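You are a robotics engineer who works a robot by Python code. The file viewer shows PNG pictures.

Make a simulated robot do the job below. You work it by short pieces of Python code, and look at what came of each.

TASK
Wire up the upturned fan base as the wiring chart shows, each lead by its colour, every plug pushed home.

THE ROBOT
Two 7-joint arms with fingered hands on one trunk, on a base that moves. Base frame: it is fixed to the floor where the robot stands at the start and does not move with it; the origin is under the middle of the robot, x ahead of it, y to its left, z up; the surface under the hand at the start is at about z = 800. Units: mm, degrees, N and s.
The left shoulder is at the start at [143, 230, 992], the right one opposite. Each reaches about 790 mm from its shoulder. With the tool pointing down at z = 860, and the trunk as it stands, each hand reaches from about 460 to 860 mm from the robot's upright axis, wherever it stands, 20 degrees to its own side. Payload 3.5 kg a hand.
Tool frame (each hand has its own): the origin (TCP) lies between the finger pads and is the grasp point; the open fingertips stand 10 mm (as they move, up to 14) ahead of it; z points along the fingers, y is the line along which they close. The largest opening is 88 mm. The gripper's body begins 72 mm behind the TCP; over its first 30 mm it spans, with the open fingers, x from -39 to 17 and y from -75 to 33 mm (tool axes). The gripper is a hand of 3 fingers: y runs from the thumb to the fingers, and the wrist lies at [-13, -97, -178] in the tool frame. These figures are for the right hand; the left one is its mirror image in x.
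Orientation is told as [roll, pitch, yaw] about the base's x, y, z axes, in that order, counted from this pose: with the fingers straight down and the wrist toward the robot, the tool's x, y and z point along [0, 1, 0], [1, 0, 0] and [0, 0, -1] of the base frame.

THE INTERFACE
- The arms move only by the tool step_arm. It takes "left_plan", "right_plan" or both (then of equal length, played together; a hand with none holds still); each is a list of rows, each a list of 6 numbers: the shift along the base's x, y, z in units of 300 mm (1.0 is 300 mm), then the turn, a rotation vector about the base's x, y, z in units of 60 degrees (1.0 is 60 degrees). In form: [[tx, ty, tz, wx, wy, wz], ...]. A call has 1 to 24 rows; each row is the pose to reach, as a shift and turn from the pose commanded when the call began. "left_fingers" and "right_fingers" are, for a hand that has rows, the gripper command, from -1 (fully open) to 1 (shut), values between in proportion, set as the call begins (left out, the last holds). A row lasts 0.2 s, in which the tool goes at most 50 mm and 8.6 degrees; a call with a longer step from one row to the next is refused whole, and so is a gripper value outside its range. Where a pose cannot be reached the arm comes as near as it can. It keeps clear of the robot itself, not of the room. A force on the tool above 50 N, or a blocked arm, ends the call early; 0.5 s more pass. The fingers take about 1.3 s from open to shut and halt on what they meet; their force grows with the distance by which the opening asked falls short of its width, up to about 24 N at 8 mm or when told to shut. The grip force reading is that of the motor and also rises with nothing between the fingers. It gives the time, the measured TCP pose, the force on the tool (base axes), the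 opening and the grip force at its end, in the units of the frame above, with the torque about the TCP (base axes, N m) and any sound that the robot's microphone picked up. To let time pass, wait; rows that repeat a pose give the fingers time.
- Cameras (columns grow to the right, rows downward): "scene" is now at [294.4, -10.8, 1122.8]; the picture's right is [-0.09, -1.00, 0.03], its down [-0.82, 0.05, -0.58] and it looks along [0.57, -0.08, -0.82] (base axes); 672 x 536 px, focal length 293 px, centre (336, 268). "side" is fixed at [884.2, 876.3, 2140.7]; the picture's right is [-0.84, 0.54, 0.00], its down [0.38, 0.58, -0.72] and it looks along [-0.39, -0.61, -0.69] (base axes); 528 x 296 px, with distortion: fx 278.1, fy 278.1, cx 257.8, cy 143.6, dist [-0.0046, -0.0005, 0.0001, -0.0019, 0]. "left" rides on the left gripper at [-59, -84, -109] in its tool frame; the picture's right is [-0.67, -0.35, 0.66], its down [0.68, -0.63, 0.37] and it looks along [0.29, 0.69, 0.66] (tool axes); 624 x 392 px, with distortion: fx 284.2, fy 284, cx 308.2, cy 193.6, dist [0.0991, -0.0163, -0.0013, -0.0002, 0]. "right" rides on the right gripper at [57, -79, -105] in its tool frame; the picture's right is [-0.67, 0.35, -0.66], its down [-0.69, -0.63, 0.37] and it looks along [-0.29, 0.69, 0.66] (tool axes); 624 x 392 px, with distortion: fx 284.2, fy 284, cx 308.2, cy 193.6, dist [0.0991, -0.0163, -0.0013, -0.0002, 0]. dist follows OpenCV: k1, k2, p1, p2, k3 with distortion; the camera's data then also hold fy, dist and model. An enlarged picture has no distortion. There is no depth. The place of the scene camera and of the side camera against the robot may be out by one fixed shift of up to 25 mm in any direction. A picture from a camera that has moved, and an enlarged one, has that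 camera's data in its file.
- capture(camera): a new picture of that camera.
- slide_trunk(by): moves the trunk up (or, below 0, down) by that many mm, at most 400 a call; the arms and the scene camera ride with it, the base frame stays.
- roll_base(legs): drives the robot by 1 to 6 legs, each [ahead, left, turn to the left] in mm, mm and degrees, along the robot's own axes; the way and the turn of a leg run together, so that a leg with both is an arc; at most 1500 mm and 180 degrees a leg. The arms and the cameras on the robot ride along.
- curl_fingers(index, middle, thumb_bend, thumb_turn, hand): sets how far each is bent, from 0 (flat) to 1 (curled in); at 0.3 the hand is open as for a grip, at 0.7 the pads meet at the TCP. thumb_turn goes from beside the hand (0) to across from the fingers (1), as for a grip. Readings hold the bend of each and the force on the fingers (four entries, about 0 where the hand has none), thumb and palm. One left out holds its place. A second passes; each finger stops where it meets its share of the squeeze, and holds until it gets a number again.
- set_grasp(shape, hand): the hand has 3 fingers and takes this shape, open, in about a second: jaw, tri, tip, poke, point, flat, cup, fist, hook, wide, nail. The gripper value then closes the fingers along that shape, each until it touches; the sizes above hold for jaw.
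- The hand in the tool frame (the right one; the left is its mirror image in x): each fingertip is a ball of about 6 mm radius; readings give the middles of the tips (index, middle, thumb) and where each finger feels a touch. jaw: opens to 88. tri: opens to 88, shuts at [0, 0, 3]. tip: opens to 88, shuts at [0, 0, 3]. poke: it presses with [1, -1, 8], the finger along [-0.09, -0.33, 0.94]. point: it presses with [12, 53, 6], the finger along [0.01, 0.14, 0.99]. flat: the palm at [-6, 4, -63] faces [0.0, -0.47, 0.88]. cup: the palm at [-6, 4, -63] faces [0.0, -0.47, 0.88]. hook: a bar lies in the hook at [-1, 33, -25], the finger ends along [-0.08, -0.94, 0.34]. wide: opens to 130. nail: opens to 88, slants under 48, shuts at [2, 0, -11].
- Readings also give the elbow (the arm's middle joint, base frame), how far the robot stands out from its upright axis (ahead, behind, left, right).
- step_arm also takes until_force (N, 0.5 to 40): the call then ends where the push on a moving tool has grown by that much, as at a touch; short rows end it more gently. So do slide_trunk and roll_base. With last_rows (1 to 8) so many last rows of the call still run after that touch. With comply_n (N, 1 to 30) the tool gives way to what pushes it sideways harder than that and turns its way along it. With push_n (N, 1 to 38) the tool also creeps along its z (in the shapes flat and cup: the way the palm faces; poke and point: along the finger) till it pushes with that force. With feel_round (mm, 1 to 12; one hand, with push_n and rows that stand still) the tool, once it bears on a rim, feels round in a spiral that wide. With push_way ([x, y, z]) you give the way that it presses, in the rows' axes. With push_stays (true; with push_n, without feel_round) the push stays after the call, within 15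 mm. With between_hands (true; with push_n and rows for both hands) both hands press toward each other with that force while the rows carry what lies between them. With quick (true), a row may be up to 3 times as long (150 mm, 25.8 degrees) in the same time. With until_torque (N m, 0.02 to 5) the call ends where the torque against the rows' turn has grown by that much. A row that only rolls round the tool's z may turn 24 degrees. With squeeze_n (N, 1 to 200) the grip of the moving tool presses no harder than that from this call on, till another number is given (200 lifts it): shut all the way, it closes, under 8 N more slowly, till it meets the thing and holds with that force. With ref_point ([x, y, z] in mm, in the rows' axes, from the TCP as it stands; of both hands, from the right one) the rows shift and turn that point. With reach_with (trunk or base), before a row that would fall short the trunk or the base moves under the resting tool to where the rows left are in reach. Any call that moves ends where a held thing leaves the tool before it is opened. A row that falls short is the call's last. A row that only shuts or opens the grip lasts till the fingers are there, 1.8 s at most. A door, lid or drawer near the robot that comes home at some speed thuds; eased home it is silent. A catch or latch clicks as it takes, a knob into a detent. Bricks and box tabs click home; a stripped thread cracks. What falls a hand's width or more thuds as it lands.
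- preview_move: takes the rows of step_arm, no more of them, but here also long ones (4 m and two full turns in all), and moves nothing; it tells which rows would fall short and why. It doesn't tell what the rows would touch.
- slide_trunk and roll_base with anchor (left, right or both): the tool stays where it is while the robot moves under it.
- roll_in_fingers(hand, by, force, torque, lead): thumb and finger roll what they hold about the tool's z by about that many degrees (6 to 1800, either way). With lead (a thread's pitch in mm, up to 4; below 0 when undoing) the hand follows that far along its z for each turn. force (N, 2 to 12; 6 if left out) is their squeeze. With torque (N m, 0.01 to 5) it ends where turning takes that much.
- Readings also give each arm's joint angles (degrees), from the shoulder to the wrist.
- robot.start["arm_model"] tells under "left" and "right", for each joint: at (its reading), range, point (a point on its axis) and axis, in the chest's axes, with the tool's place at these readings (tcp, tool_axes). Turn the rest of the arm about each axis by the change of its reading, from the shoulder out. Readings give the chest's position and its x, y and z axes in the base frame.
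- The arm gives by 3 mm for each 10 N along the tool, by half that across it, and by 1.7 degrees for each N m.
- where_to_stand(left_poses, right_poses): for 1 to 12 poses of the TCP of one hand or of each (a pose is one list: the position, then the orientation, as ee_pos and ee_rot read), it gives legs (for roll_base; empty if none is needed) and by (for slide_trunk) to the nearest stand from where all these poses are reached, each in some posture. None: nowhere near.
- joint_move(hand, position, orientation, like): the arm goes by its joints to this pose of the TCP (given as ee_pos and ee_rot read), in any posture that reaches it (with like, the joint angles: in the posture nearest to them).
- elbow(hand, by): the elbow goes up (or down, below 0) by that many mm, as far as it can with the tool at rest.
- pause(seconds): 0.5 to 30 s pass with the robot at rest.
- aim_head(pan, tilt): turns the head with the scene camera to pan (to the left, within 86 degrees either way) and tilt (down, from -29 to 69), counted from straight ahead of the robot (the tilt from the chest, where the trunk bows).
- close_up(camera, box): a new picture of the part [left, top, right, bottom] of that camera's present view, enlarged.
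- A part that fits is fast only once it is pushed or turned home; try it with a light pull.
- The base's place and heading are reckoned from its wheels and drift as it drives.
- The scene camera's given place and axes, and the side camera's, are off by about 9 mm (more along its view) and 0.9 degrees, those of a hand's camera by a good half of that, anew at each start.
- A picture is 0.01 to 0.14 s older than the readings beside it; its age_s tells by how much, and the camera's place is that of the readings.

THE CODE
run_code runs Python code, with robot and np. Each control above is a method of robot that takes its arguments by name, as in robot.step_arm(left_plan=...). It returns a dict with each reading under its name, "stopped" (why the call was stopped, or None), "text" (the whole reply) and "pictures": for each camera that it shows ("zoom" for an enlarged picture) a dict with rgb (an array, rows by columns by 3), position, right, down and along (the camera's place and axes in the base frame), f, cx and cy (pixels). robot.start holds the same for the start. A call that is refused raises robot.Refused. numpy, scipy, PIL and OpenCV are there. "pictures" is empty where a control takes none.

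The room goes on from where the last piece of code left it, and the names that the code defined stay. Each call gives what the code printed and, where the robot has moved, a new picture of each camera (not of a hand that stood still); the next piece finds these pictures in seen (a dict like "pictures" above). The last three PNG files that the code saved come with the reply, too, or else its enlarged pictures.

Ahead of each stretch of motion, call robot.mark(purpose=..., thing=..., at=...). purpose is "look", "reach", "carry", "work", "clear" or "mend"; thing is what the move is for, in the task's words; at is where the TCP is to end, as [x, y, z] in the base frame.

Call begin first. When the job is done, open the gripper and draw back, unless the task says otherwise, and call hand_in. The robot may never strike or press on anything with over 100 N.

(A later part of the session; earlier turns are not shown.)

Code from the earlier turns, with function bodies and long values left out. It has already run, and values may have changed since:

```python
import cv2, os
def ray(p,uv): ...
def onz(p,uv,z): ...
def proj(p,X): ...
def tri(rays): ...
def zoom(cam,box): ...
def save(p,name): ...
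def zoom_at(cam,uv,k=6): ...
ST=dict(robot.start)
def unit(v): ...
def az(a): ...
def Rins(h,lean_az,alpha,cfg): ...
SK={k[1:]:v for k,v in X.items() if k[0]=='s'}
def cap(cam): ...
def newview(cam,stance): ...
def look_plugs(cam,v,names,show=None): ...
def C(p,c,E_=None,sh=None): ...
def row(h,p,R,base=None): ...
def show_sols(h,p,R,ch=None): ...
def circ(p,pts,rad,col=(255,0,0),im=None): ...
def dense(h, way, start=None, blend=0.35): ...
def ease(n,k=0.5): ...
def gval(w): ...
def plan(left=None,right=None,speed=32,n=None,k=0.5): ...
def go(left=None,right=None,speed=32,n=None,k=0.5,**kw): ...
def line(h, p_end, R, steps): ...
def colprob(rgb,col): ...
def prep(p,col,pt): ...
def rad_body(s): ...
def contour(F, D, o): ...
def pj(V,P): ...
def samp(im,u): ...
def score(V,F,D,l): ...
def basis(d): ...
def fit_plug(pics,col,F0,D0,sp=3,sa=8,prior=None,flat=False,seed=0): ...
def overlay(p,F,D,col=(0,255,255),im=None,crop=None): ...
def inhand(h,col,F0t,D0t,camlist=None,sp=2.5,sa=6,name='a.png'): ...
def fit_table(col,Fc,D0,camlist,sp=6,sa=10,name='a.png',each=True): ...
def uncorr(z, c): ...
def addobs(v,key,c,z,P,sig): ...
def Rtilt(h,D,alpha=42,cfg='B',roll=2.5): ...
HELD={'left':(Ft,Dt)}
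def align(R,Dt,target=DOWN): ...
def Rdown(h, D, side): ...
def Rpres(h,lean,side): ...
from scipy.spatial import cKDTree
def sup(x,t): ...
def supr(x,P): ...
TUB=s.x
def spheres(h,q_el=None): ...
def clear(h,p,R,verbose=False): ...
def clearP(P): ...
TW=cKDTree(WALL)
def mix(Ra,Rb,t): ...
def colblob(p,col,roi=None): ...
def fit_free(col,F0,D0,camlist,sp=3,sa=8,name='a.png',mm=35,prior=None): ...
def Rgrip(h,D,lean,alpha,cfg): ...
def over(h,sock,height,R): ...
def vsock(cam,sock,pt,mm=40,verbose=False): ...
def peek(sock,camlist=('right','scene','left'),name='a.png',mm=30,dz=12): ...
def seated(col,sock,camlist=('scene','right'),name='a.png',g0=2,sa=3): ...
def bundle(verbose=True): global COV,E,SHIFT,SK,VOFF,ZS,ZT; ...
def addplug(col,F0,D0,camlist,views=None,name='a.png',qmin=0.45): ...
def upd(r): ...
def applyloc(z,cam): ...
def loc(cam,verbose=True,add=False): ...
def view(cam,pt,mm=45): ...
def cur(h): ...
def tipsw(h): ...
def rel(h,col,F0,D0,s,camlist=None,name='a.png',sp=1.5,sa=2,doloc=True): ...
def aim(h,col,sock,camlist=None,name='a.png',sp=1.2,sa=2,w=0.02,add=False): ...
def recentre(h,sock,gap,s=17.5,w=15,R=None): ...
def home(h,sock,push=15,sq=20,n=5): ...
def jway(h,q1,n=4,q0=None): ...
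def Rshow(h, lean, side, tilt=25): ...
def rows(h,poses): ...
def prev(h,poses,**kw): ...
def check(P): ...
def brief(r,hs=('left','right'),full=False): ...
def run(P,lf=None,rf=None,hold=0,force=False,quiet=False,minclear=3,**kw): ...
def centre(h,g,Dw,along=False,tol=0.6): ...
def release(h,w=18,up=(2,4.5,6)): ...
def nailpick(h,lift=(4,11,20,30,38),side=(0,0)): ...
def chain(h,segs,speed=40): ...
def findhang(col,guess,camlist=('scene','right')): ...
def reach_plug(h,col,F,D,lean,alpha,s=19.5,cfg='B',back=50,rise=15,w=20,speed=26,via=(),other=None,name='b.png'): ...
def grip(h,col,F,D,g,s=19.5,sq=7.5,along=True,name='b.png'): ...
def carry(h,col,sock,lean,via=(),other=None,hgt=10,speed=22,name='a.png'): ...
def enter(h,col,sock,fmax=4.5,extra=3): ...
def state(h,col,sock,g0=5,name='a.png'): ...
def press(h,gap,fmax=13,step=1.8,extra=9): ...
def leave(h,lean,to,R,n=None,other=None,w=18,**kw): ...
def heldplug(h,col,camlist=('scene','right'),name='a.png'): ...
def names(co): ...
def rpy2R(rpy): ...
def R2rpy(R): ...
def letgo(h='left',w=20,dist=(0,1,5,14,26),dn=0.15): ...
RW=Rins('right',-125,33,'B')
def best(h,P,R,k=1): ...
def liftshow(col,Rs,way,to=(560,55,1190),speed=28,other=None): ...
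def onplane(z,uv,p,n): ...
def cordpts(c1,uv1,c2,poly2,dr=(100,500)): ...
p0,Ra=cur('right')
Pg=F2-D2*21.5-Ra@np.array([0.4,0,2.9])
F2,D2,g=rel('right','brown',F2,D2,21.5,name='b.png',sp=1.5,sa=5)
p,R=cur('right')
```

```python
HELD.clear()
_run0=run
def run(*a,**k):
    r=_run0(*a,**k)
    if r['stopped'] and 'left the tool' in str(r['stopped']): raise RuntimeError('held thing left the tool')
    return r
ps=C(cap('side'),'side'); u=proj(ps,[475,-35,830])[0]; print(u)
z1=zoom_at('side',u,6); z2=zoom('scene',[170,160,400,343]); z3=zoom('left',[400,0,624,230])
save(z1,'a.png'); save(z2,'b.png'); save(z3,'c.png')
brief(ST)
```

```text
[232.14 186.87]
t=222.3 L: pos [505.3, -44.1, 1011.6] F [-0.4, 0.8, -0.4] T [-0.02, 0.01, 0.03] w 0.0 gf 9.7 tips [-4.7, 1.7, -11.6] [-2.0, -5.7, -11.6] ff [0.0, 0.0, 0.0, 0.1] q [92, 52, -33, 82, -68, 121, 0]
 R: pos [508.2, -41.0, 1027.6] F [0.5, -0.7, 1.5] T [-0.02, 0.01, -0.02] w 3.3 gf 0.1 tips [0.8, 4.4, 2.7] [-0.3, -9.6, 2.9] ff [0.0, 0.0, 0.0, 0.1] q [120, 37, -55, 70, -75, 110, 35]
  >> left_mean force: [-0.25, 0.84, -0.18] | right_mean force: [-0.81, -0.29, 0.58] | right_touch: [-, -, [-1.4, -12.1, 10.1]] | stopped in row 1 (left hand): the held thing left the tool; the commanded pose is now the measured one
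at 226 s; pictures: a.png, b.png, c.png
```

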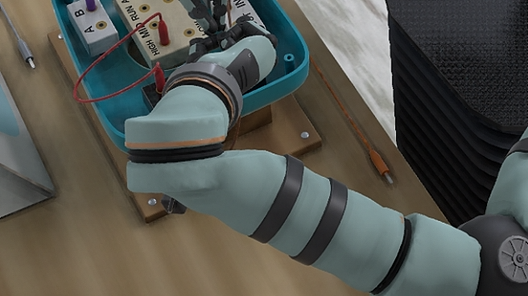

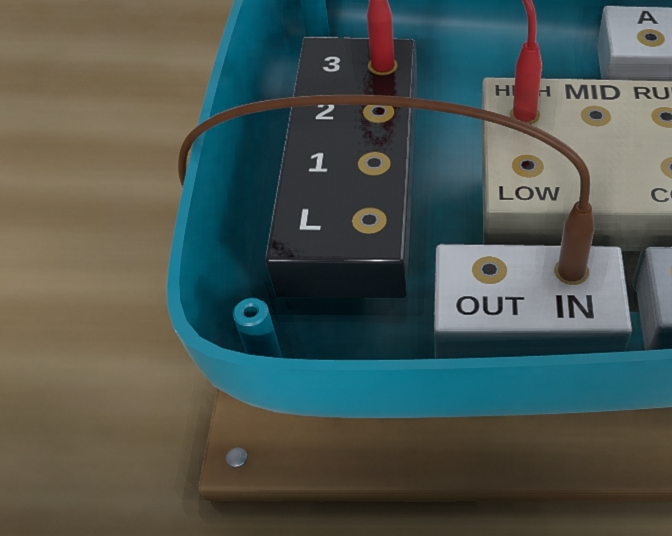

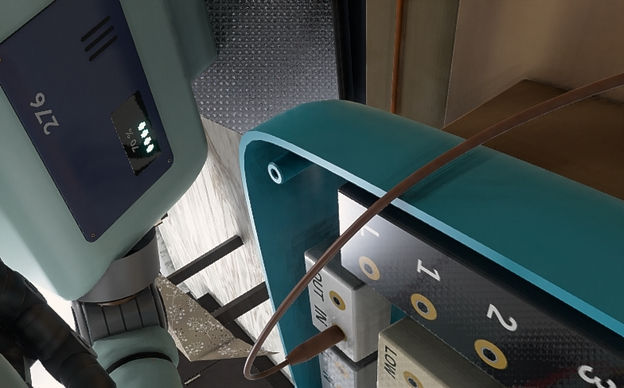

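```python
p0,Ra=cur('right'); pl,Rl=cur('left')
Rv=Rdown('left',az(180),-1); Pv=np.array([555,60,885.])
robot.mark(purpose='mend',thing='brown lead',at=[float(v) for v in Pv])
P_=plan(right=[(p0+[-2,-14,18],Ra),((500,-125,1055),RW)],left=[(pl+[2,30,-4],Rl),((540,50,960),mix(Rl,Rv,0.55)),(Pv,Rv)],speed=30,k=0.8)
print(check(P_),clearP(P_))
r=run(P_,lf=gval(20),rf=gval(20))
pL=C(cap('left'),'left'); u=proj(pL,[500,-35,830])[0]; print(u)
save(zoom_at('left',u,2.2),'a.png'); save(zoom_at('side',[232,187],6),'b.png')
```

```text
every row is in reach {'left': (66.4, 'rim', 'finger'), 'right': (110.6, 'plugs', 'thumb')}
t=230.4 L: pos [556.5, 59.5, 885.0] F [1.1, -0.8, 0.8] T [0.03, -0.03, -0.01] w 20.6 gf 0.0 tips [-1.5, 16.6, -11.8] [-2.3, -16.4, -10.5] ff [0.1, 0.0, 0.0, 0.0] q [92, 72, -49, 98, -89, 92, 110]
 R: pos [499.0, -122.6, 1056.5] F [-0.2, 0.1, -0.1] T [0.02, 0.01, -0.02] w 21.6 gf 0.1 tips [0.5, 16.0, 2.4] [0.2, -17.0, 1.1] ff [0.0, 0.1, 0.1, 0.0] q [116, 55, -48, 91, -75, 97, 68]
[371.49 127.53]
at 230 s; pictures: scene, right, left, side, a.png, b.png
```

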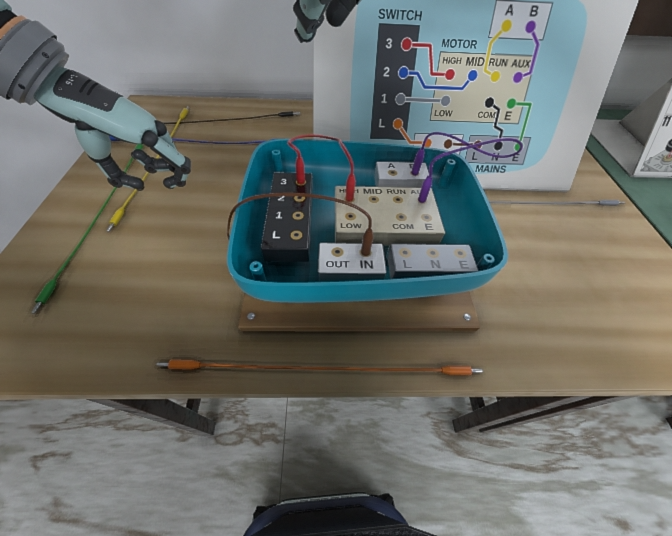

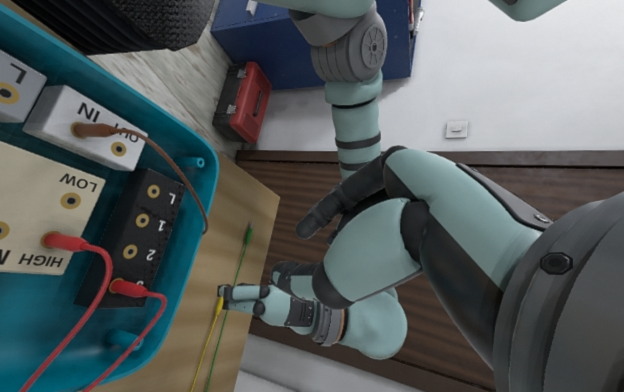

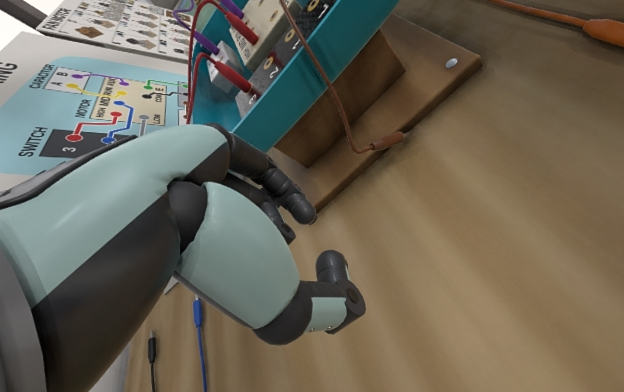

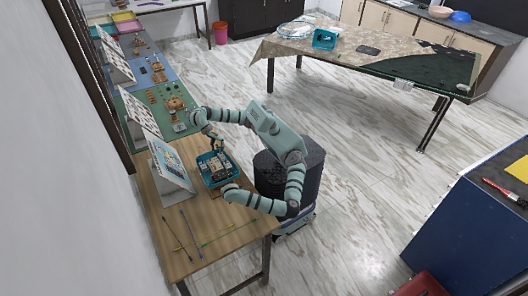

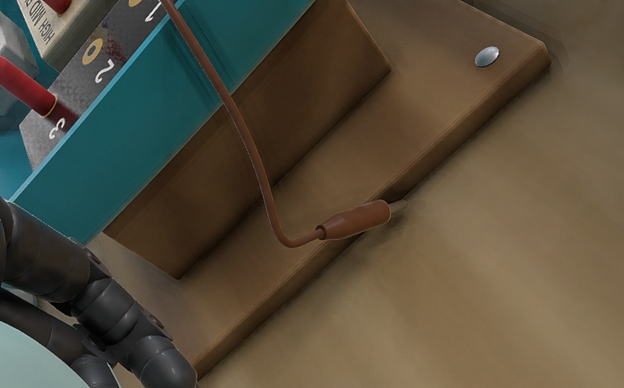

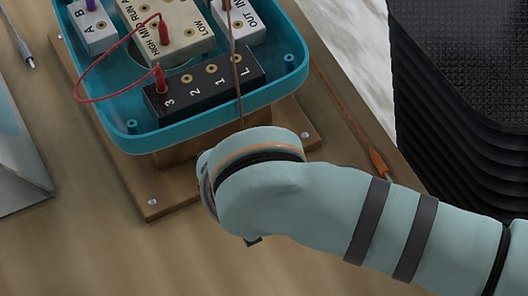

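```python
loc('left'); loc('scene',False); loc('right',False)
pL=applyloc(C(cap('left'),'left'),'left'); zA=applyloc(C(zoom_at('left',(386,143),5),'left'),'left'); save(zA,'b.png')
z22=applyloc(C(zoom_at('left',u,2.2),'left'),'left')
tipw=onz(z22,(406,203),801.5); print('tip on table',tipw)
o_,d_=ray(z22,np.array((319,233.)))
for t in np.arange(180,260,5.):
    Pq=o_+d_*t; 
    if abs(np.linalg.norm(Pq-tipw)-44)<6: print(t,Pq,np.linalg.norm(Pq-tipw),unit(tipw-Pq))
for nm,uv,zz in(('plate bottom near',(551,68),800),('plate bottom far',(240,355),800)): print(nm,onz(z22,uv,zz))
for zz in(808,810,812,814,816): print(zz,onz(z22,(547,46),zz),onz(z22,(240,330),zz))
print(cordpts('scene',[(362,202),(340,198),(310,195),(280,195),(250,198),(236,205),(230,215)],'left',[(280,0),(300,33),(320,70),(340,110),(353,145),(360,152)],(150,400)))
```

```text
loc left no sockets
tip on table [481.62 -26.82 801.5 ]
215.0 [510.16 -11.1  839.26] 49.873455673023045 [-0.57 -0.32 -0.76]
220.0 [510.27 -14.59 835.68] 46.244633874483654 [-0.62 -0.26 -0.74]
225.0 [510.38 -18.07 832.09] 42.89254881213166 [-0.67 -0.2  -0.71]
230.0 [510.49 -21.56 828.51] 39.88703204071651 [-0.72 -0.13 -0.68]
plate bottom near [418.24 -26.02 800.  ]
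plate bottom far [568.48 -32.02 800.  ]
808 [416.03 -27.34 808.  ] [560.06 -34.62 808.  ]
810 [417.   -25.54 810.  ] [559.47 -32.74 810.  ]
812 [417.96 -23.75 812.  ] [558.88 -30.87 812.  ]
814 [418.93 -21.96 814.  ] [558.29 -29.   814.  ]
816 [419.89 -20.16 816.  ] [557.7  -27.13 816.  ]
[(array([ 494., -161.,  916.]), np.float64(25.5)), (array([ 494., -139.,  921.]), np.float64(24.9)), (array([ 493., -111.,  927.]), np.float64(21.0)), (array([491., -83., 930.]), np.float64(12.3)), (array([488., -57., 930.]), np.float64(0.4)), (array([492., -41., 918.]), np.float64(0.2)), (array([499., -30., 899.]), np.float64(0.5))]
at 230 s; pictures: b.png
```

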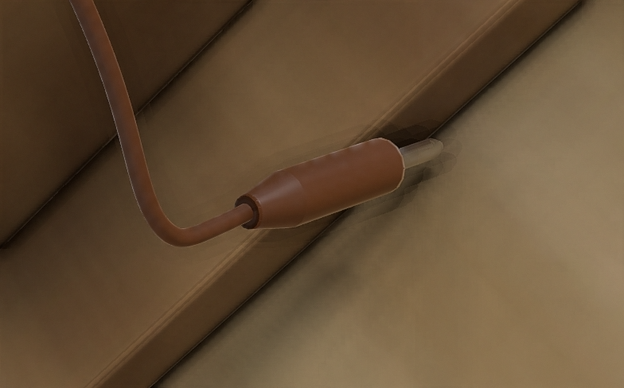

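```python
D0=unit([-0.66,-0.21,-0.72]); F0=tipw-14*D0
F,D,q=fit_plug([zA],'brown',F0,D0,2,8,prior=lambda F,D:0.1*((F+12.5*D)[:,2]-801.7)**2)
print(F,D,q,'tip',F+14*D,'tail',F-30*D); save(overlay(zA,F,D,crop=30),'a.png')
print(TUB); print(TW.data.min(0),TW.data.max(0))
m=(abs(TW.data[:,0]-495)<3)&(TW.data[:,1]>-100); print(np.unique(np.round(TW.data[m][:,1:]),axis=0))
```

```text
[490.54 -24.45 810.74] [-0.65 -0.23 -0.73] [0.71] tip [481.48 -27.7  800.57] tail [509.94 -17.48 832.52]
[ 505.03 -164.9   103.09  125.76    6.44   -0.04]
[ 401.5  -301.42  862.  ] [617.17 -39.52 910.  ]
[[-41. 862.]
 [-41. 866.]
 [-41. 870.]
 [-41. 874.]
 [-41. 878.]
 [-41. 882.]
 [-41. 886.]
 [-41. 890.]
 [-41. 894.]
 [-41. 898.]
 [-41. 902.]
 [-41. 906.]
 [-41. 910.]]
at 230 s; pictures: a.png
```

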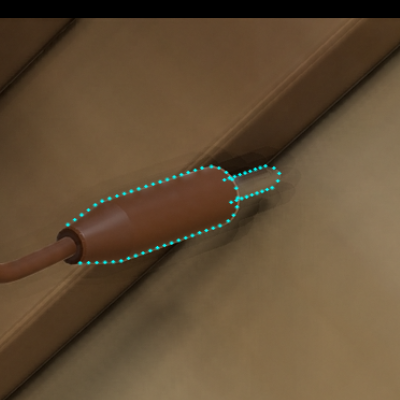

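```python
cordA=(z22,[(170,5),(200,52),(230,103),(250,145),(265,190),(275,225),(285,242),(300,241),(319,233)])
Dc=unit([0.28,0.22,-0.93]); C0=np.array([508,-22,874.])
for lean in(90,105,120):
    for al in(60,70,80):
        Rg=Rgrip('left',Dc,lean,al,'B'); Pg=C0-Rg@np.array([-2,0,-11.]); print(lean,al,Rg[:,2],clear('left',Pg,Rg),best('left',Pg,Rg))
im=z22['rgb'].copy()
for u_ in cordA[1]: cv2.circle(im,u_,2,(0,255,255),-1)
save(im,'a.png')
```

```text
90 60 [ 0.2  -0.73 -0.65] (27.8, 'rim', 'finger') [([88, 63, -51, 99, -81, 102, 3], 45)]
90 70 [ 0.16 -0.84 -0.52] (33.9, 'rim', 'finger') [([83, 63, -47, 98, -76, 100, -6], 46)]
90 80 [ 0.11 -0.92 -0.37] (37.2, 'rim', 'thumb') [([78, 62, -44, 96, -71, 100, -15], 48)]
105 60 [ 0.4  -0.71 -0.58] (19.6, 'rim', 'finger') [([82, 69, -47, 110, -77, 82, 20], 34)]
105 70 [ 0.38 -0.81 -0.44] (25.5, 'rim', 'finger') [([75, 69, -43, 109, -71, 79, 9], 35)]
105 80 [ 0.35 -0.89 -0.29] (30.7, 'rim', 'finger') [([69, 68, -39, 108, -65, 78, -3], 36)]
120 60 [ 0.59 -0.63 -0.51] (10.4, 'rim', 'finger') [([76, 74, -44, 119, -80, 64, 38], 25)]
120 70 [ 0.58 -0.73 -0.36] (15.9, 'rim', 'finger') [([67, 74, -38, 120, -72, 58, 25], 24)]
120 80 [ 0.56 -0.8  -0.21] (20.8, 'rim', 'finger') [([60, 73, -35, 118, -64, 56, 10], 26)]
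at 230 s; pictures: a.png
```

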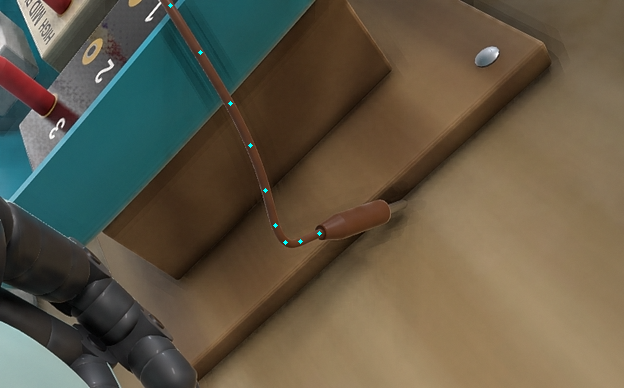

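```python
Rg=Rgrip('left',Dc,100,72,'B'); Pg=C0-Rg@np.array([-2,0,-11.]); Ppre=Pg-Rg[:,2]*32
robot.mark(purpose='mend',thing='brown lead',at=[float(v) for v in Pg])
pl,Rl=cur('left')
r=go(left=[((525,38,895),mix(Rl,Rg,0.7)),(Ppre,Rg)],speed=30,k=0.8)
pL=C(cap('left'),'left'); u=proj(pL,C0)[0]; print(u)
zB=C(zoom_at('left',u,2.2),'left'); save(zB,'a.png'); print(proj(zB,[F-30*D,C0,[499,-30,899]]))
```

```text
t=234.5 L: pos [500.8, -5.9, 885.7] F [-0.3, 0.4, 0.0] T [-0.04, -0.03, 0.02] w 20.6 gf 0.1 tips [-1.5, 16.6, -11.8] [-2.3, -16.4, -10.5] ff [0.0, 0.0, 0.1, 0.0] q [73, 69, -34, 108, -73, 91, 4]
[350.95 251.37]
[[435.82  85.32]
 [317.29 197.84]
 [222.6  254.11]]
at 235 s; pictures: scene, left, side, a.png
```

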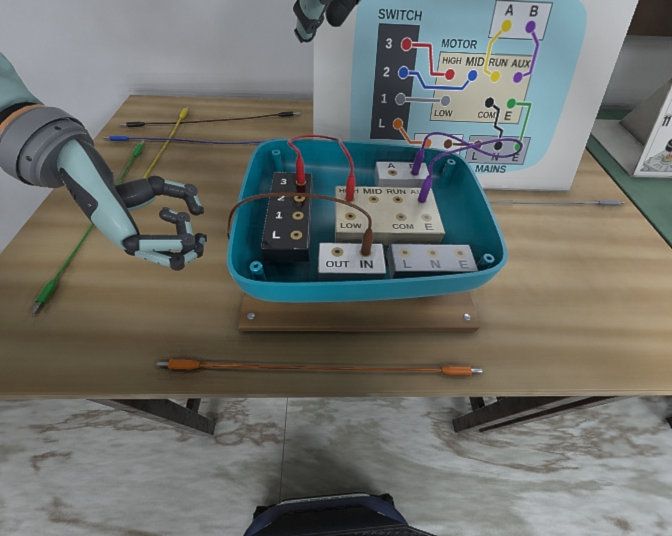

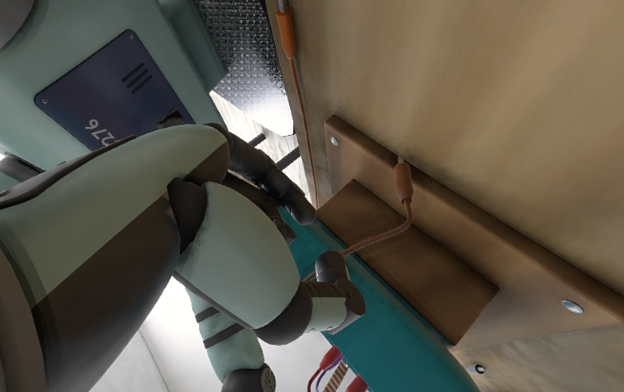

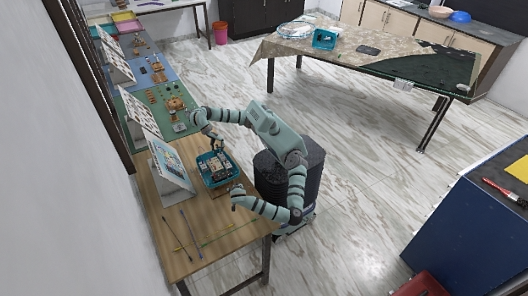

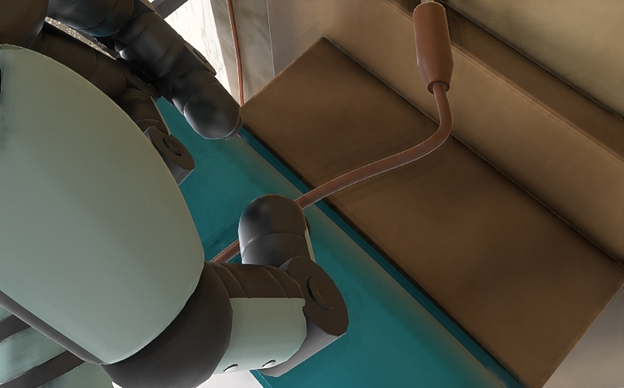

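```python
def curve3d(p1,uv1,p2,poly2,dr=(100,400)):
    poly2=np.array(poly2,float); dn=np.vstack([a+(b-a)*np.linspace(0,1,40)[:,None] for a,b in zip(poly2[:-1],poly2[1:])]); T_=cKDTree(dn); out=[]
    for u in uv1:
        o,d=ray(p1,np.array(u,float)); Pp=o+d*np.arange(*dr,0.2)[:,None]; Pp=Pp[(Pp-p2['position'])@p2['along']>20]; e=T_.query(proj(p2,Pp))[0]; out.append(np.r_[Pp[e.argmin()],e.min()])
    return np.array(out)
polyB=[(438,88),(443,105),(446,125),(438,139),(420,150),(380,167),(340,183),(302,202),(240,247),(215,263),(180,290)]
cv_=curve3d(cordA[0],cordA[1],zB,polyB,(120,260)); print(cv_)
print(np.cumsum(np.r_[0,np.linalg.norm(np.diff(cv_[::-1,:3],axis=0),axis=1)]))
im=zB['rgb'].copy()
for u_ in polyB: cv2.circle(im,u_,2,(0,255,255),-1)
save(im,'a.png')
```

```text
[[493.28 -43.88 912.31   0.28]
 [496.37 -40.2  897.99   0.16]
 [500.59 -35.72 881.73   0.2 ]
 [505.36 -30.01 869.74   0.09]
 [512.24 -26.18 855.93   0.14]
 [518.09 -19.51 848.09   0.08]
 [519.79 -15.11 843.59   0.14]
 [516.42 -16.04 837.98   0.29]
 [510.38 -17.94 832.24   1.48]]
[ 0.    8.55 15.16 21.67 33.51 49.41 63.52 80.91 96.01]
at 235 s; pictures: a.png
```

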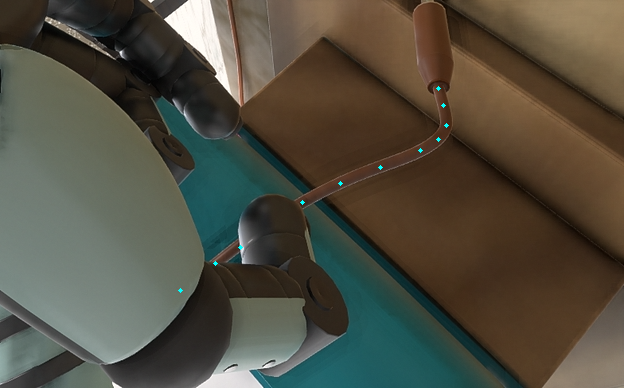

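```python
C0=np.array([507.3,-29,866.]); Dc=unit([0.38,0.24,-0.89])
Rg=Rgrip('left',Dc,100,72,'B'); Pg=C0-Rg@np.array([-2,-1.5,-12.]); print(Pg,clear('left',Pg,Rg))
r=go(left=[(Pg-Rg[:,2]*14,Rg),(Pg,Rg)],n=7,until_force=3)
pL=C(cap('left'),'left'); u=proj(pL,C0)[0]
zC=C(zoom_at('left',u,3),'left'); im=circ(zC,cv_[:,:3],1.5,(0,255,255)); im=circ(zC,tipsw('left')[[0,2]],5,im=im); save(im,'a.png')
p,R=cur('left'); print(R.T@(C0-p))
```

```text
[509.57 -40.32 861.89] (21.1, 'rim', 'finger')
t=236.7 L: pos [508.0, -41.4, 861.7] F [0.7, -0.2, -0.5] T [0.01, 0.02, 0.02] w 20.6 gf 0.1 tips [-1.5, 16.6, -11.8] [-2.3, -16.4, -10.5] ff [0.0, 0.0, 0.0, 0.0] q [75, 64, -38, 110, -80, 85, 7]
[ -2.87  -3.07 -12.45]
at 237 s; pictures: scene, left, side, a.png
```

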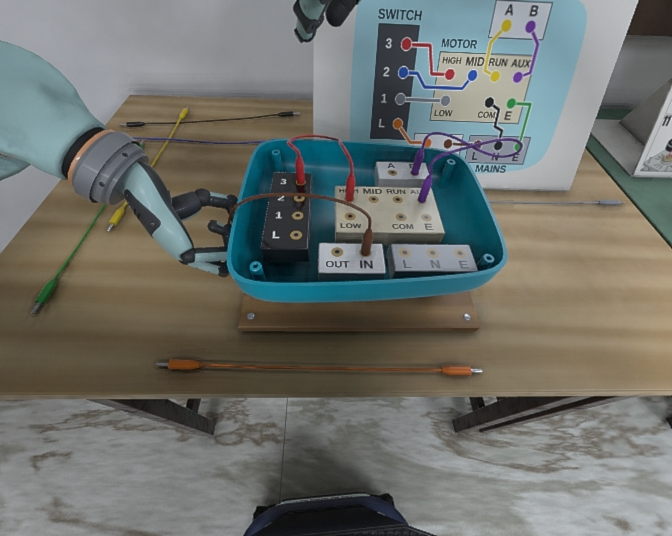

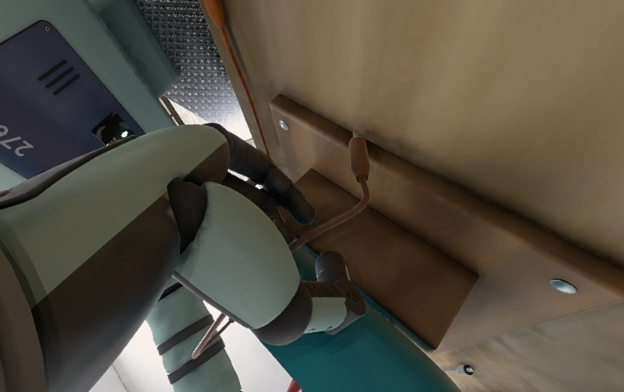

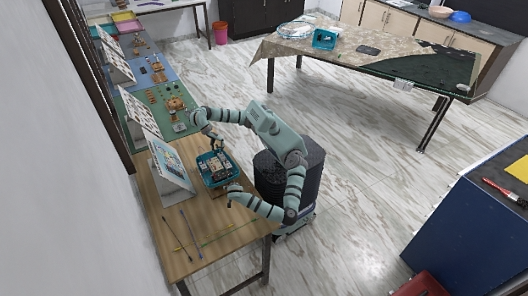

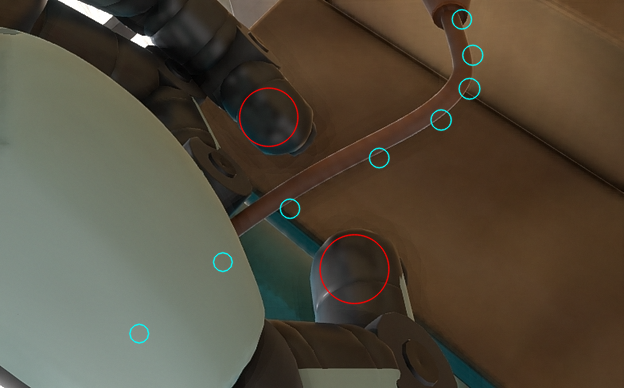

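```python
r=run({'left':[cur('left')]},lf=1,squeeze_n=6)
save(zoom_at('left',(325,235),3),'a.png')
```

```text
t=238.2 L: pos [508.0, -41.1, 861.7] F [0.1, 0.2, 0.4] T [0.01, 0.0, 0.0] w 0.0 gf 6.3 tips [-2.3, 2.7, -9.7] [-2.5, -6.8, -10.8] ff [0.1, 0.0, 0.1, 0.0] q [75, 64, -38, 110, -80, 85, 7]
  >> left_mean force: [-0.11, 0.17, -0.27]
at 238 s; pictures: scene, left, side, a.png
```

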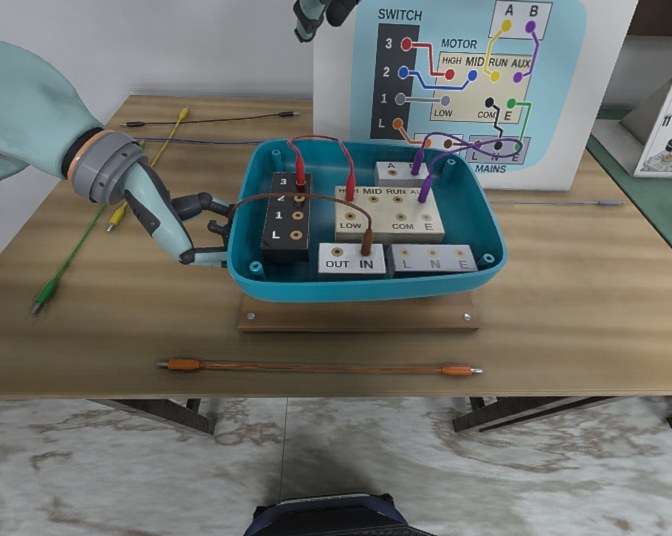

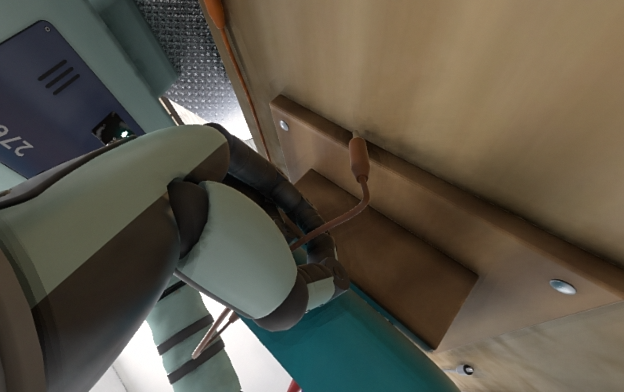

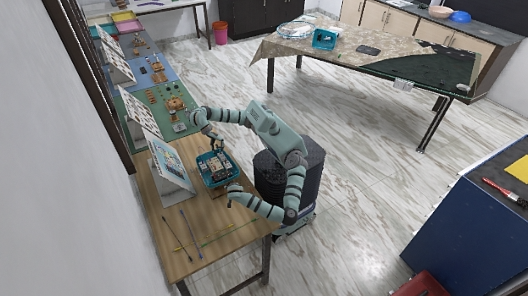

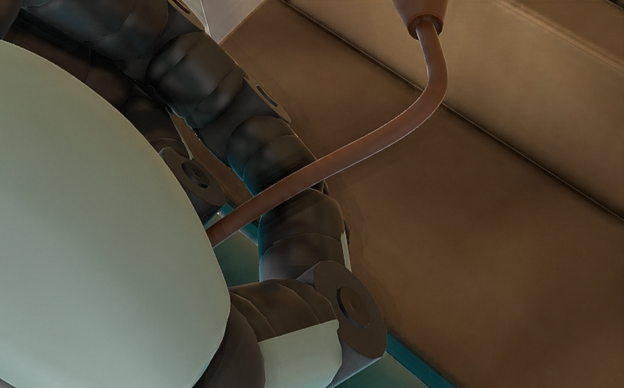

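```python
zC=C(zoom_at('left',(325,235),3),'left'); zC2=C(zoom_at('left',(330,190),2.2),'left'); save(zC2,'a.png')
pLc=C(cap('left'),'left'); save(zoom_at('left',(215,330),4),'b.png')
polyC=[(427,20),(433,50),(438,80),(428,103),(400,126),(360,150),(310,176),(260,205),(215,235)]
print(curve3d(zC,polyC,cordA[0],cordA[1],(80,220)))
print(curve3d(zC,polyC,zB,polyB,(80,220)))
print(z22['position'],zB['position'],zC['position'])
```

```text
[[509.59 -14.56 833.73   4.68]
 [513.54 -14.72 837.68   0.23]
 [517.66 -13.63 842.23   0.17]
 [519.39 -12.1  847.02   0.13]
 [518.12 -13.26 851.74   0.12]
 [515.37 -15.1  857.29   0.02]
 [511.65 -17.   864.02   0.13]
 [508.15 -19.   871.19   0.16]
 [504.67 -22.32 877.85   0.18]]
[[517.3    2.26 844.48   0.05]
 [523.22   8.35 851.53   0.1 ]
 [523.5    1.57 850.78   0.13]
 [523.22  -1.84 852.4    0.25]
 [521.19  -5.23 855.54   0.41]
 [518.15  -8.16 860.14   0.3 ]
 [515.48  -8.05 867.06   0.46]
 [511.59 -11.38 873.23   0.42]
 [509.02 -13.06 879.7    0.72]]
[505.39 138.8  993.31] [553.04 124.64 913.41] [557.28  89.5  900.27]
at 238 s; pictures: a.png, b.png
```

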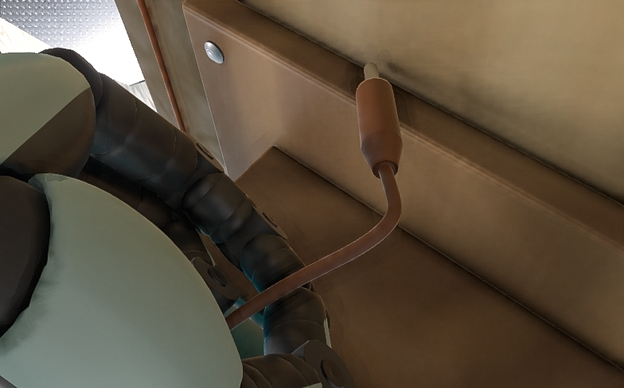

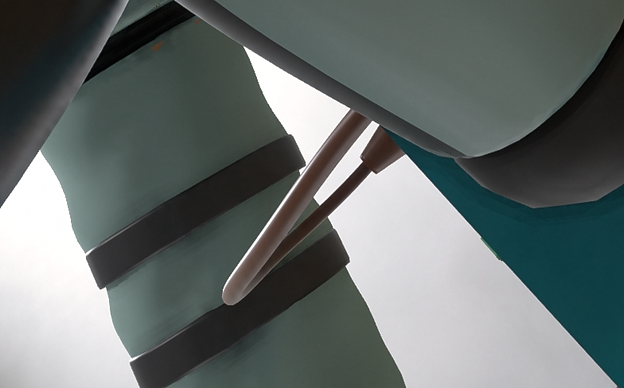

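```python
C0=np.array([510.4,-18.5,866.]); p,R=cur('left'); gt=R.T@(C0-p); print(gt)
o_,d_=ray(zC,np.array((300,181.))); t_=(C0-o_)@d_; C1=o_+d_*t_; gt=R.T@(C1-p); print(C1,gt)
Pg=C1-R@np.array([-2.3,-2,-10.8])
r=run({'left':[(p+(Pg-p)*t,R) for t in(0.05,0.35,0.75,1,1)]},lf=gval(14),quiet=True)
zD=C(zoom_at('left',(325,235),3),'left'); im=circ(zD,[C1],1.5,(0,255,255)); save(circ(zD,tipsw('left')[[0,2]],5,im=im),'a.png')
```

```text
[ -9.12  -7.38 -19.93]
[510.5  -18.24 865.07] [-10.03  -7.12 -19.72]
at 240 s; pictures: scene, left, side, a.png
```

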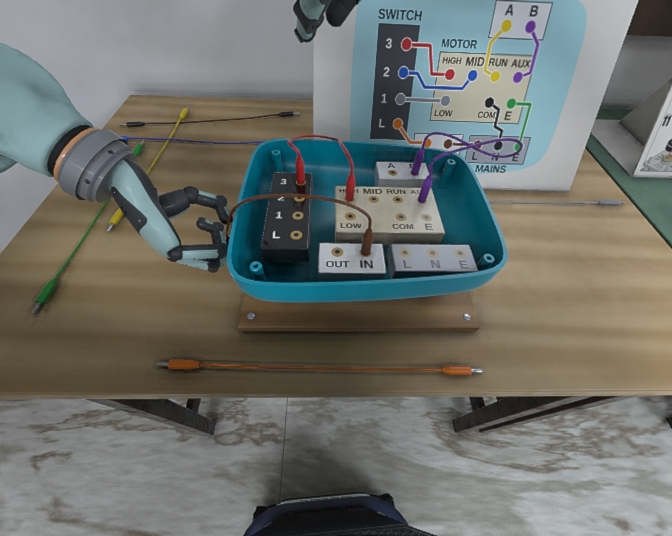

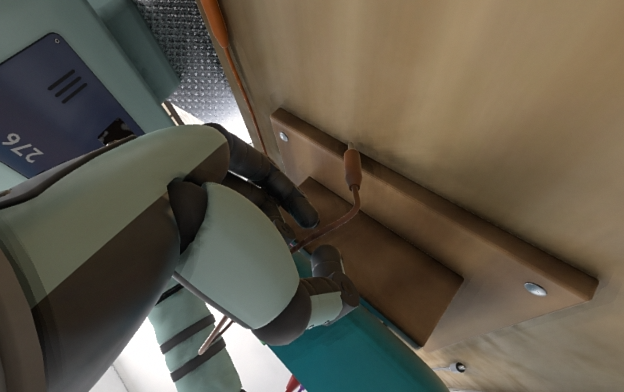

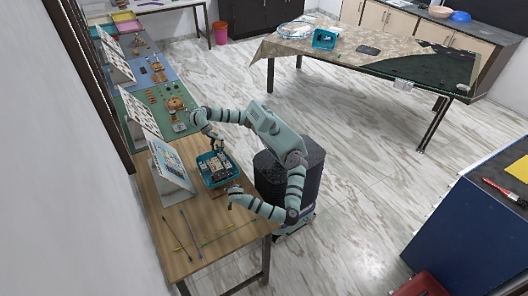

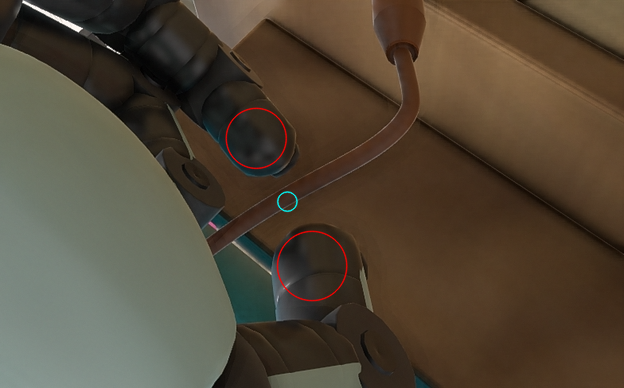

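```python
r=run({'left':[cur('left')]},lf=1,squeeze_n=6)
save(zoom_at('left',(325,235),3),'a.png')
```

```text
t=241.2 L: pos [513.4, -27.4, 860.7] F [-0.4, -0.1, -0.6] T [-0.05, 0.0, -0.02] w 0.0 gf 5.9 tips [-2.7, 4.1, -9.5] [-2.8, -6.1, -11.2] ff [0.1, 0.1, 0.0, 0.0] q [74, 66, -37, 109, -79, 86, 4]
  >> left_mean force: [-0.11, 0.21, 0.14]
at 242 s; pictures: scene, left, side, a.png
```

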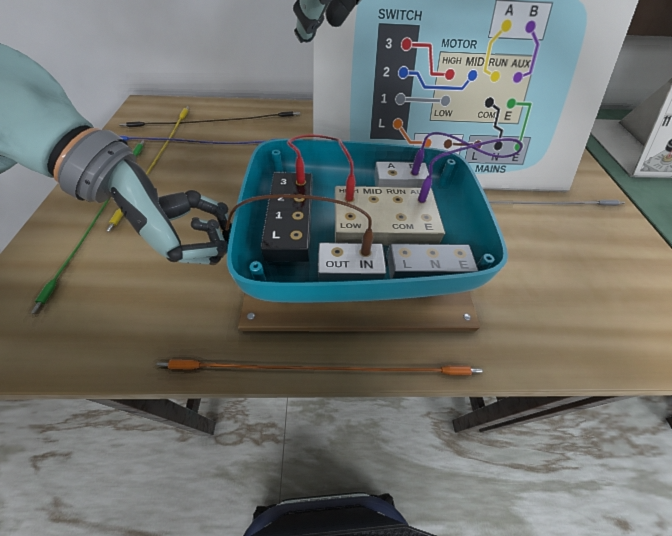

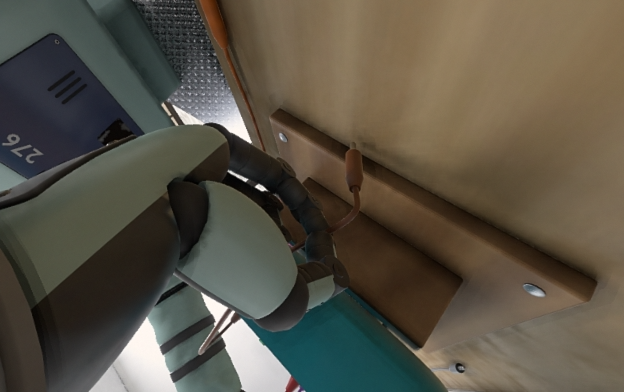

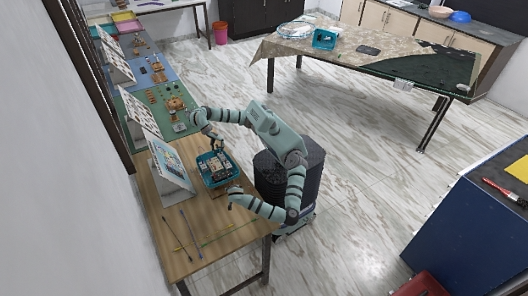

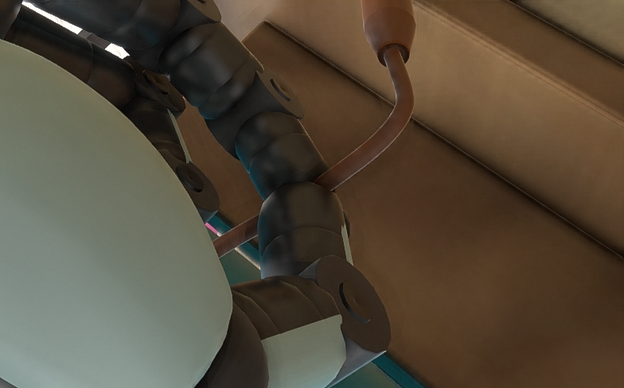

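```python
loc('scene',False)
zS=view('scene',np.array([508,-20,870.]),30); im=circ(zS,tipsw('left')[[0,2]],5); im=circ(zS,[C1,[504.7,-22.3,877.9],[499,-30,899]],1.5,(0,255,255),im=im)
save(np.clip(im.astype(float)*1.5,0,255),'a.png')
```

```text
at 242 s; pictures: a.png
```

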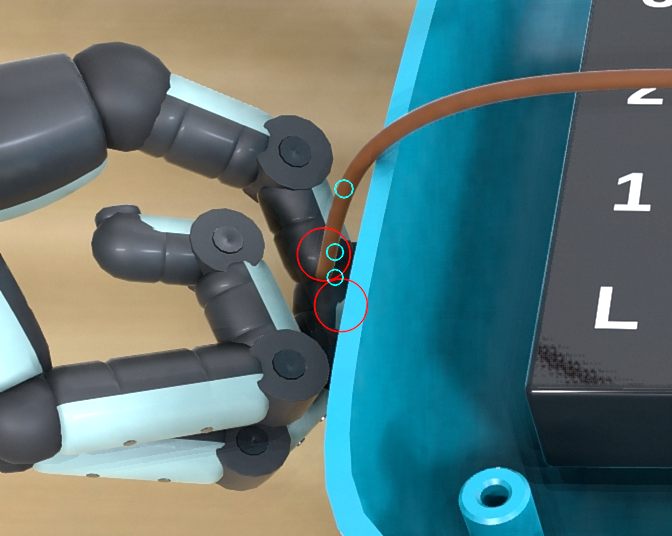

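```python
p,R=cur('left'); pK=p.copy()
r=run({'left':[(p+np.array([0,1,0.6])*s,R) for s in(2,6,10)]})
zS=view('scene',np.array([508,-15,872.]),30); save(np.clip(zS['rgb'].astype(float)*1.5,0,255),'b.png'); save(zoom_at('left',(325,235),3),'a.png')
```

```text
t=243.2 L: pos [513.0, -16.3, 867.9] F [-0.3, -0.1, -0.3] T [-0.04, -0.02, 0.02] w 0.0 gf 5.8 tips [-5.3, 0.7, -10.1] [-2.4, -6.9, -12.0] ff [0.0, 0.0, 0.0, 0.0] q [74, 67, -36, 108, -78, 88, 2]
at 243 s; pictures: scene, left, side, b.png, a.png
```

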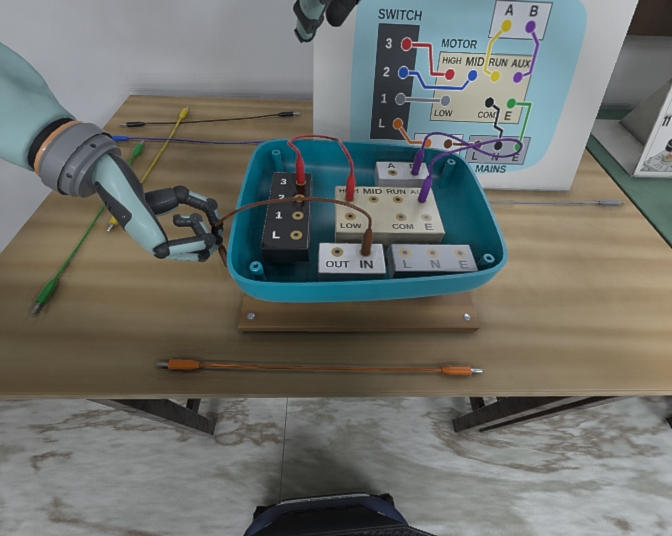

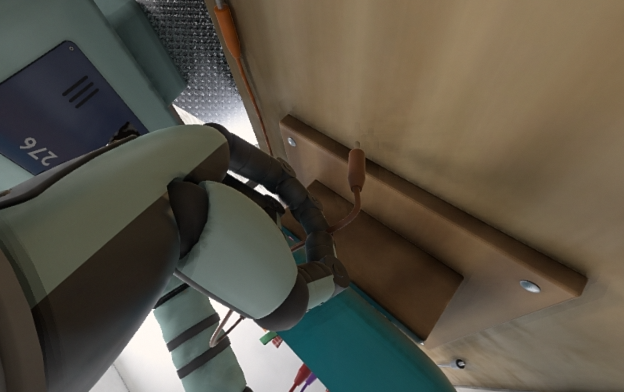

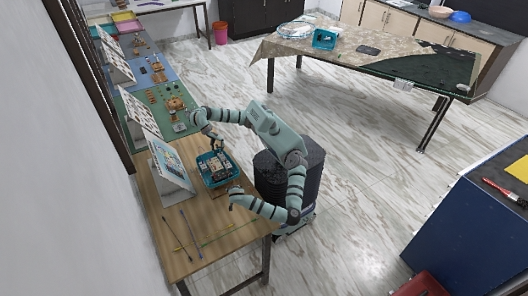

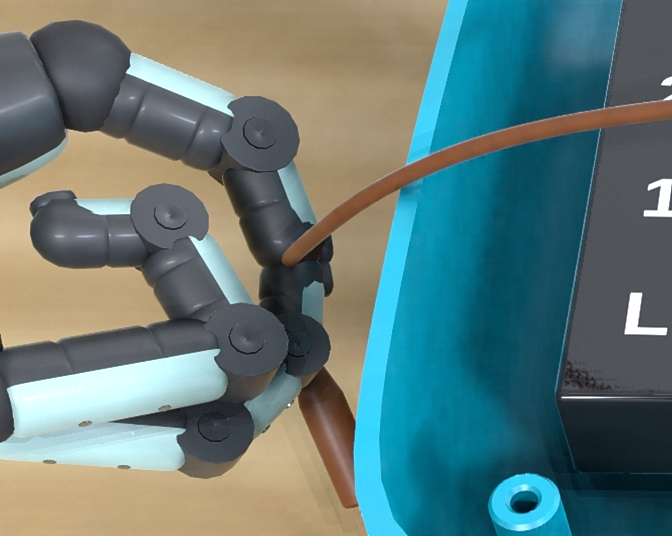

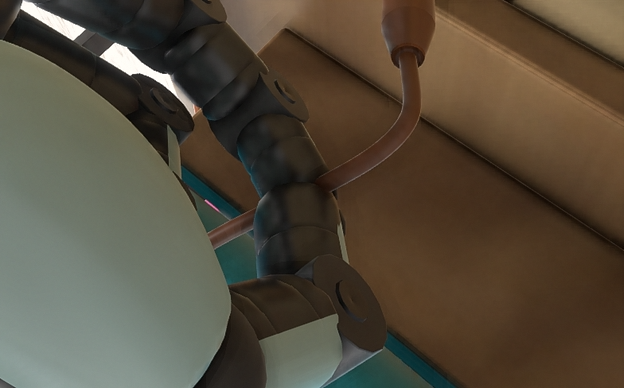

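```python
p,R=cur('left'); NP=np.array([-2.5,-2.5,-10.]); Rh=Rins('left',100,84,'B')
W=[]
for P_,t in(((510,2,895),0.15),((508,0,950),0.4),((508,-20,1015),0.7),((528,-90,1062),0.9),((545,-148,1070),1)):
    Rk=mix(R,Rh,t); W.append((np.array(P_)-Rk@NP,Rk)); print(np.linalg.norm(np.array(P_)-SK['IN']-[0,0,30]))
Rg=Rins('right',-97,37,'B'); PR=np.array([540,-235,1045.])
print(best('left',*W[-1]),best('right',PR,Rg),best('right',[545,-148,1022],Rg))
robot.mark(purpose='mend',thing='brown lead',at=[float(v) for v in W[-1][0]])
P_=plan(left=W,right=[(np.array([510,-200,1058.]),mix(cur('right')[1],Rg,0.6)),(PR,Rg)],speed=20,k=0.8); print(check(P_),clearP(P_), min(np.linalg.norm(a[0]-b[0]) for a,b in zip(P_['left'],P_['right'])))
r=run(P_)
print(findhang('brown',np.array([545,-148,1012.])))
```

```text
178.10887059684535
173.10567486601155
175.42265886079673
171.09328947163254
172.88250616702044
[([99, 46, -42, 80, -49, 83, 10], 64)] [([131, 62, -86, 67, -68, 135, -7], 29)] [([123, 50, -70, 65, -71, 125, 8], 39)]
every row is in reach {'left': (47.9, 'rim', 'finger'), 'right': (131.8, 'plugs', 'thumb')} 81.06885859589136
t=247.4 L: pos [544.9, -161.3, 1070.1] F [0.2, 0.0, -0.1] T [0.0, 0.02, -0.02] w 0.0 gf 5.6 tips [-5.3, 0.7, -10.1] [-2.4, -6.9, -12.0] ff [0.0, 0.0, 0.0, 0.0] q [97, 41, -33, 80, -59, 85, 16]
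 R: pos [540.6, -236.9, 1043.2] F [-0.6, -0.5, 0.3] T [0.04, 0.0, 0.0] w 21.6 gf 0.1 tips [0.5, 16.0, 2.4] [0.2, -17.0, 1.1] ff [0.1, 0.1, 0.0, 0.1] q [119, 60, -62, 68, -83, 141, 0]
  scene expected [349.65  68.43] found [354.    64.97]
  right expected [279.87 305.27] found [283.35 312.74]
(array([ 549.09, -150.64, 1015.48]), [np.float64(2.6375371940814616), np.float64(2.637537194081336)])
at 247 s; pictures: scene, right, left, side
```

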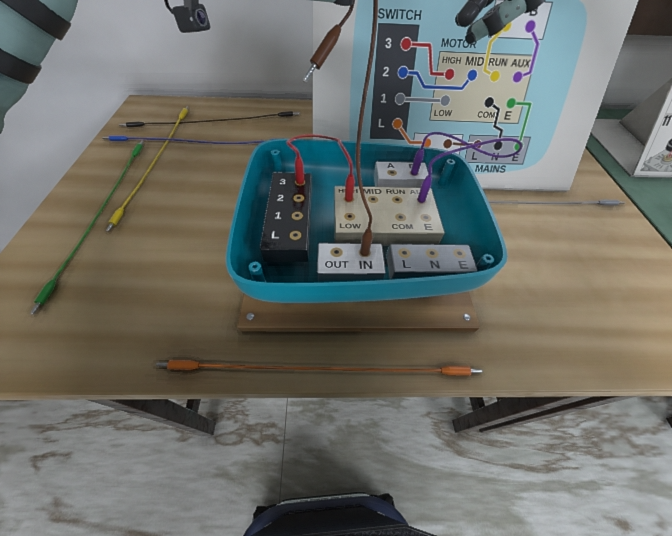

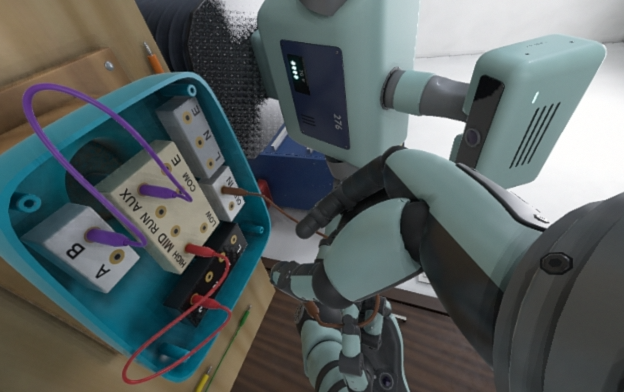

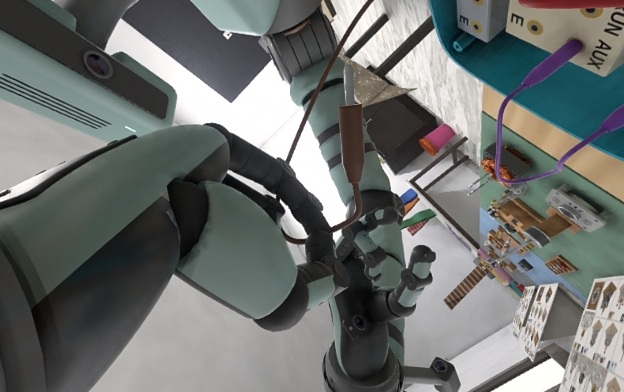

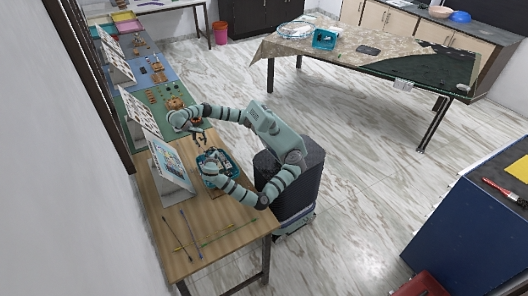

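```python
for c in('scene','right','left'): loc(c)
pS=applyloc(C(cap('scene'),'scene'),'scene'); pL=applyloc(C(cap('left'),'left'),'left')
def tri2(p1,u1,p2,u2): return tri([ray(p1,np.array(u1,float)),ray(p2,np.array(u2,float))])
Tl=tri2(pS,(340,27),pL,(357,182)); Tp=tri2(pS,(305,80),pL,(348,65)); print(Tl,Tp)
D0=unit(Tp[0]-Tl[0]); F,D=fit_free('brown',Tp[0]-14*D0,D0,['scene','left'],sp=3,sa=6)
print(cur('left')[0]+cur('left')[1]@NP)
```

```text
loc scene 12 sockets: shift [-0.05  0.04  0.02] turn [-0.01  0.01  0.01]
 loc right 8 sockets: shift [-0.39  0.04 -0.4 ] turn [ 0.01 -0.04  0.06]
 loc left 2 sockets: shift [-1.31  0.78  1.11] turn [-0.02  0.06 -0.05]
(array([ 541.24, -138.53, 1039.33]), [np.float64(0.3250189733375368), np.float64(0.32501897333793095)]) (array([ 518.06, -111.55, 1014.03]), [np.float64(0.5029771697073894), np.float64(0.5029771697074976)])
brown front [ 525.43 -119.32 1021.77] dir [-0.56  0.59 -0.58] tilt 54.5 [0.42, 0.5]
[ 544.24 -149.96 1069.91]
at 247 s; pictures: a.png
```

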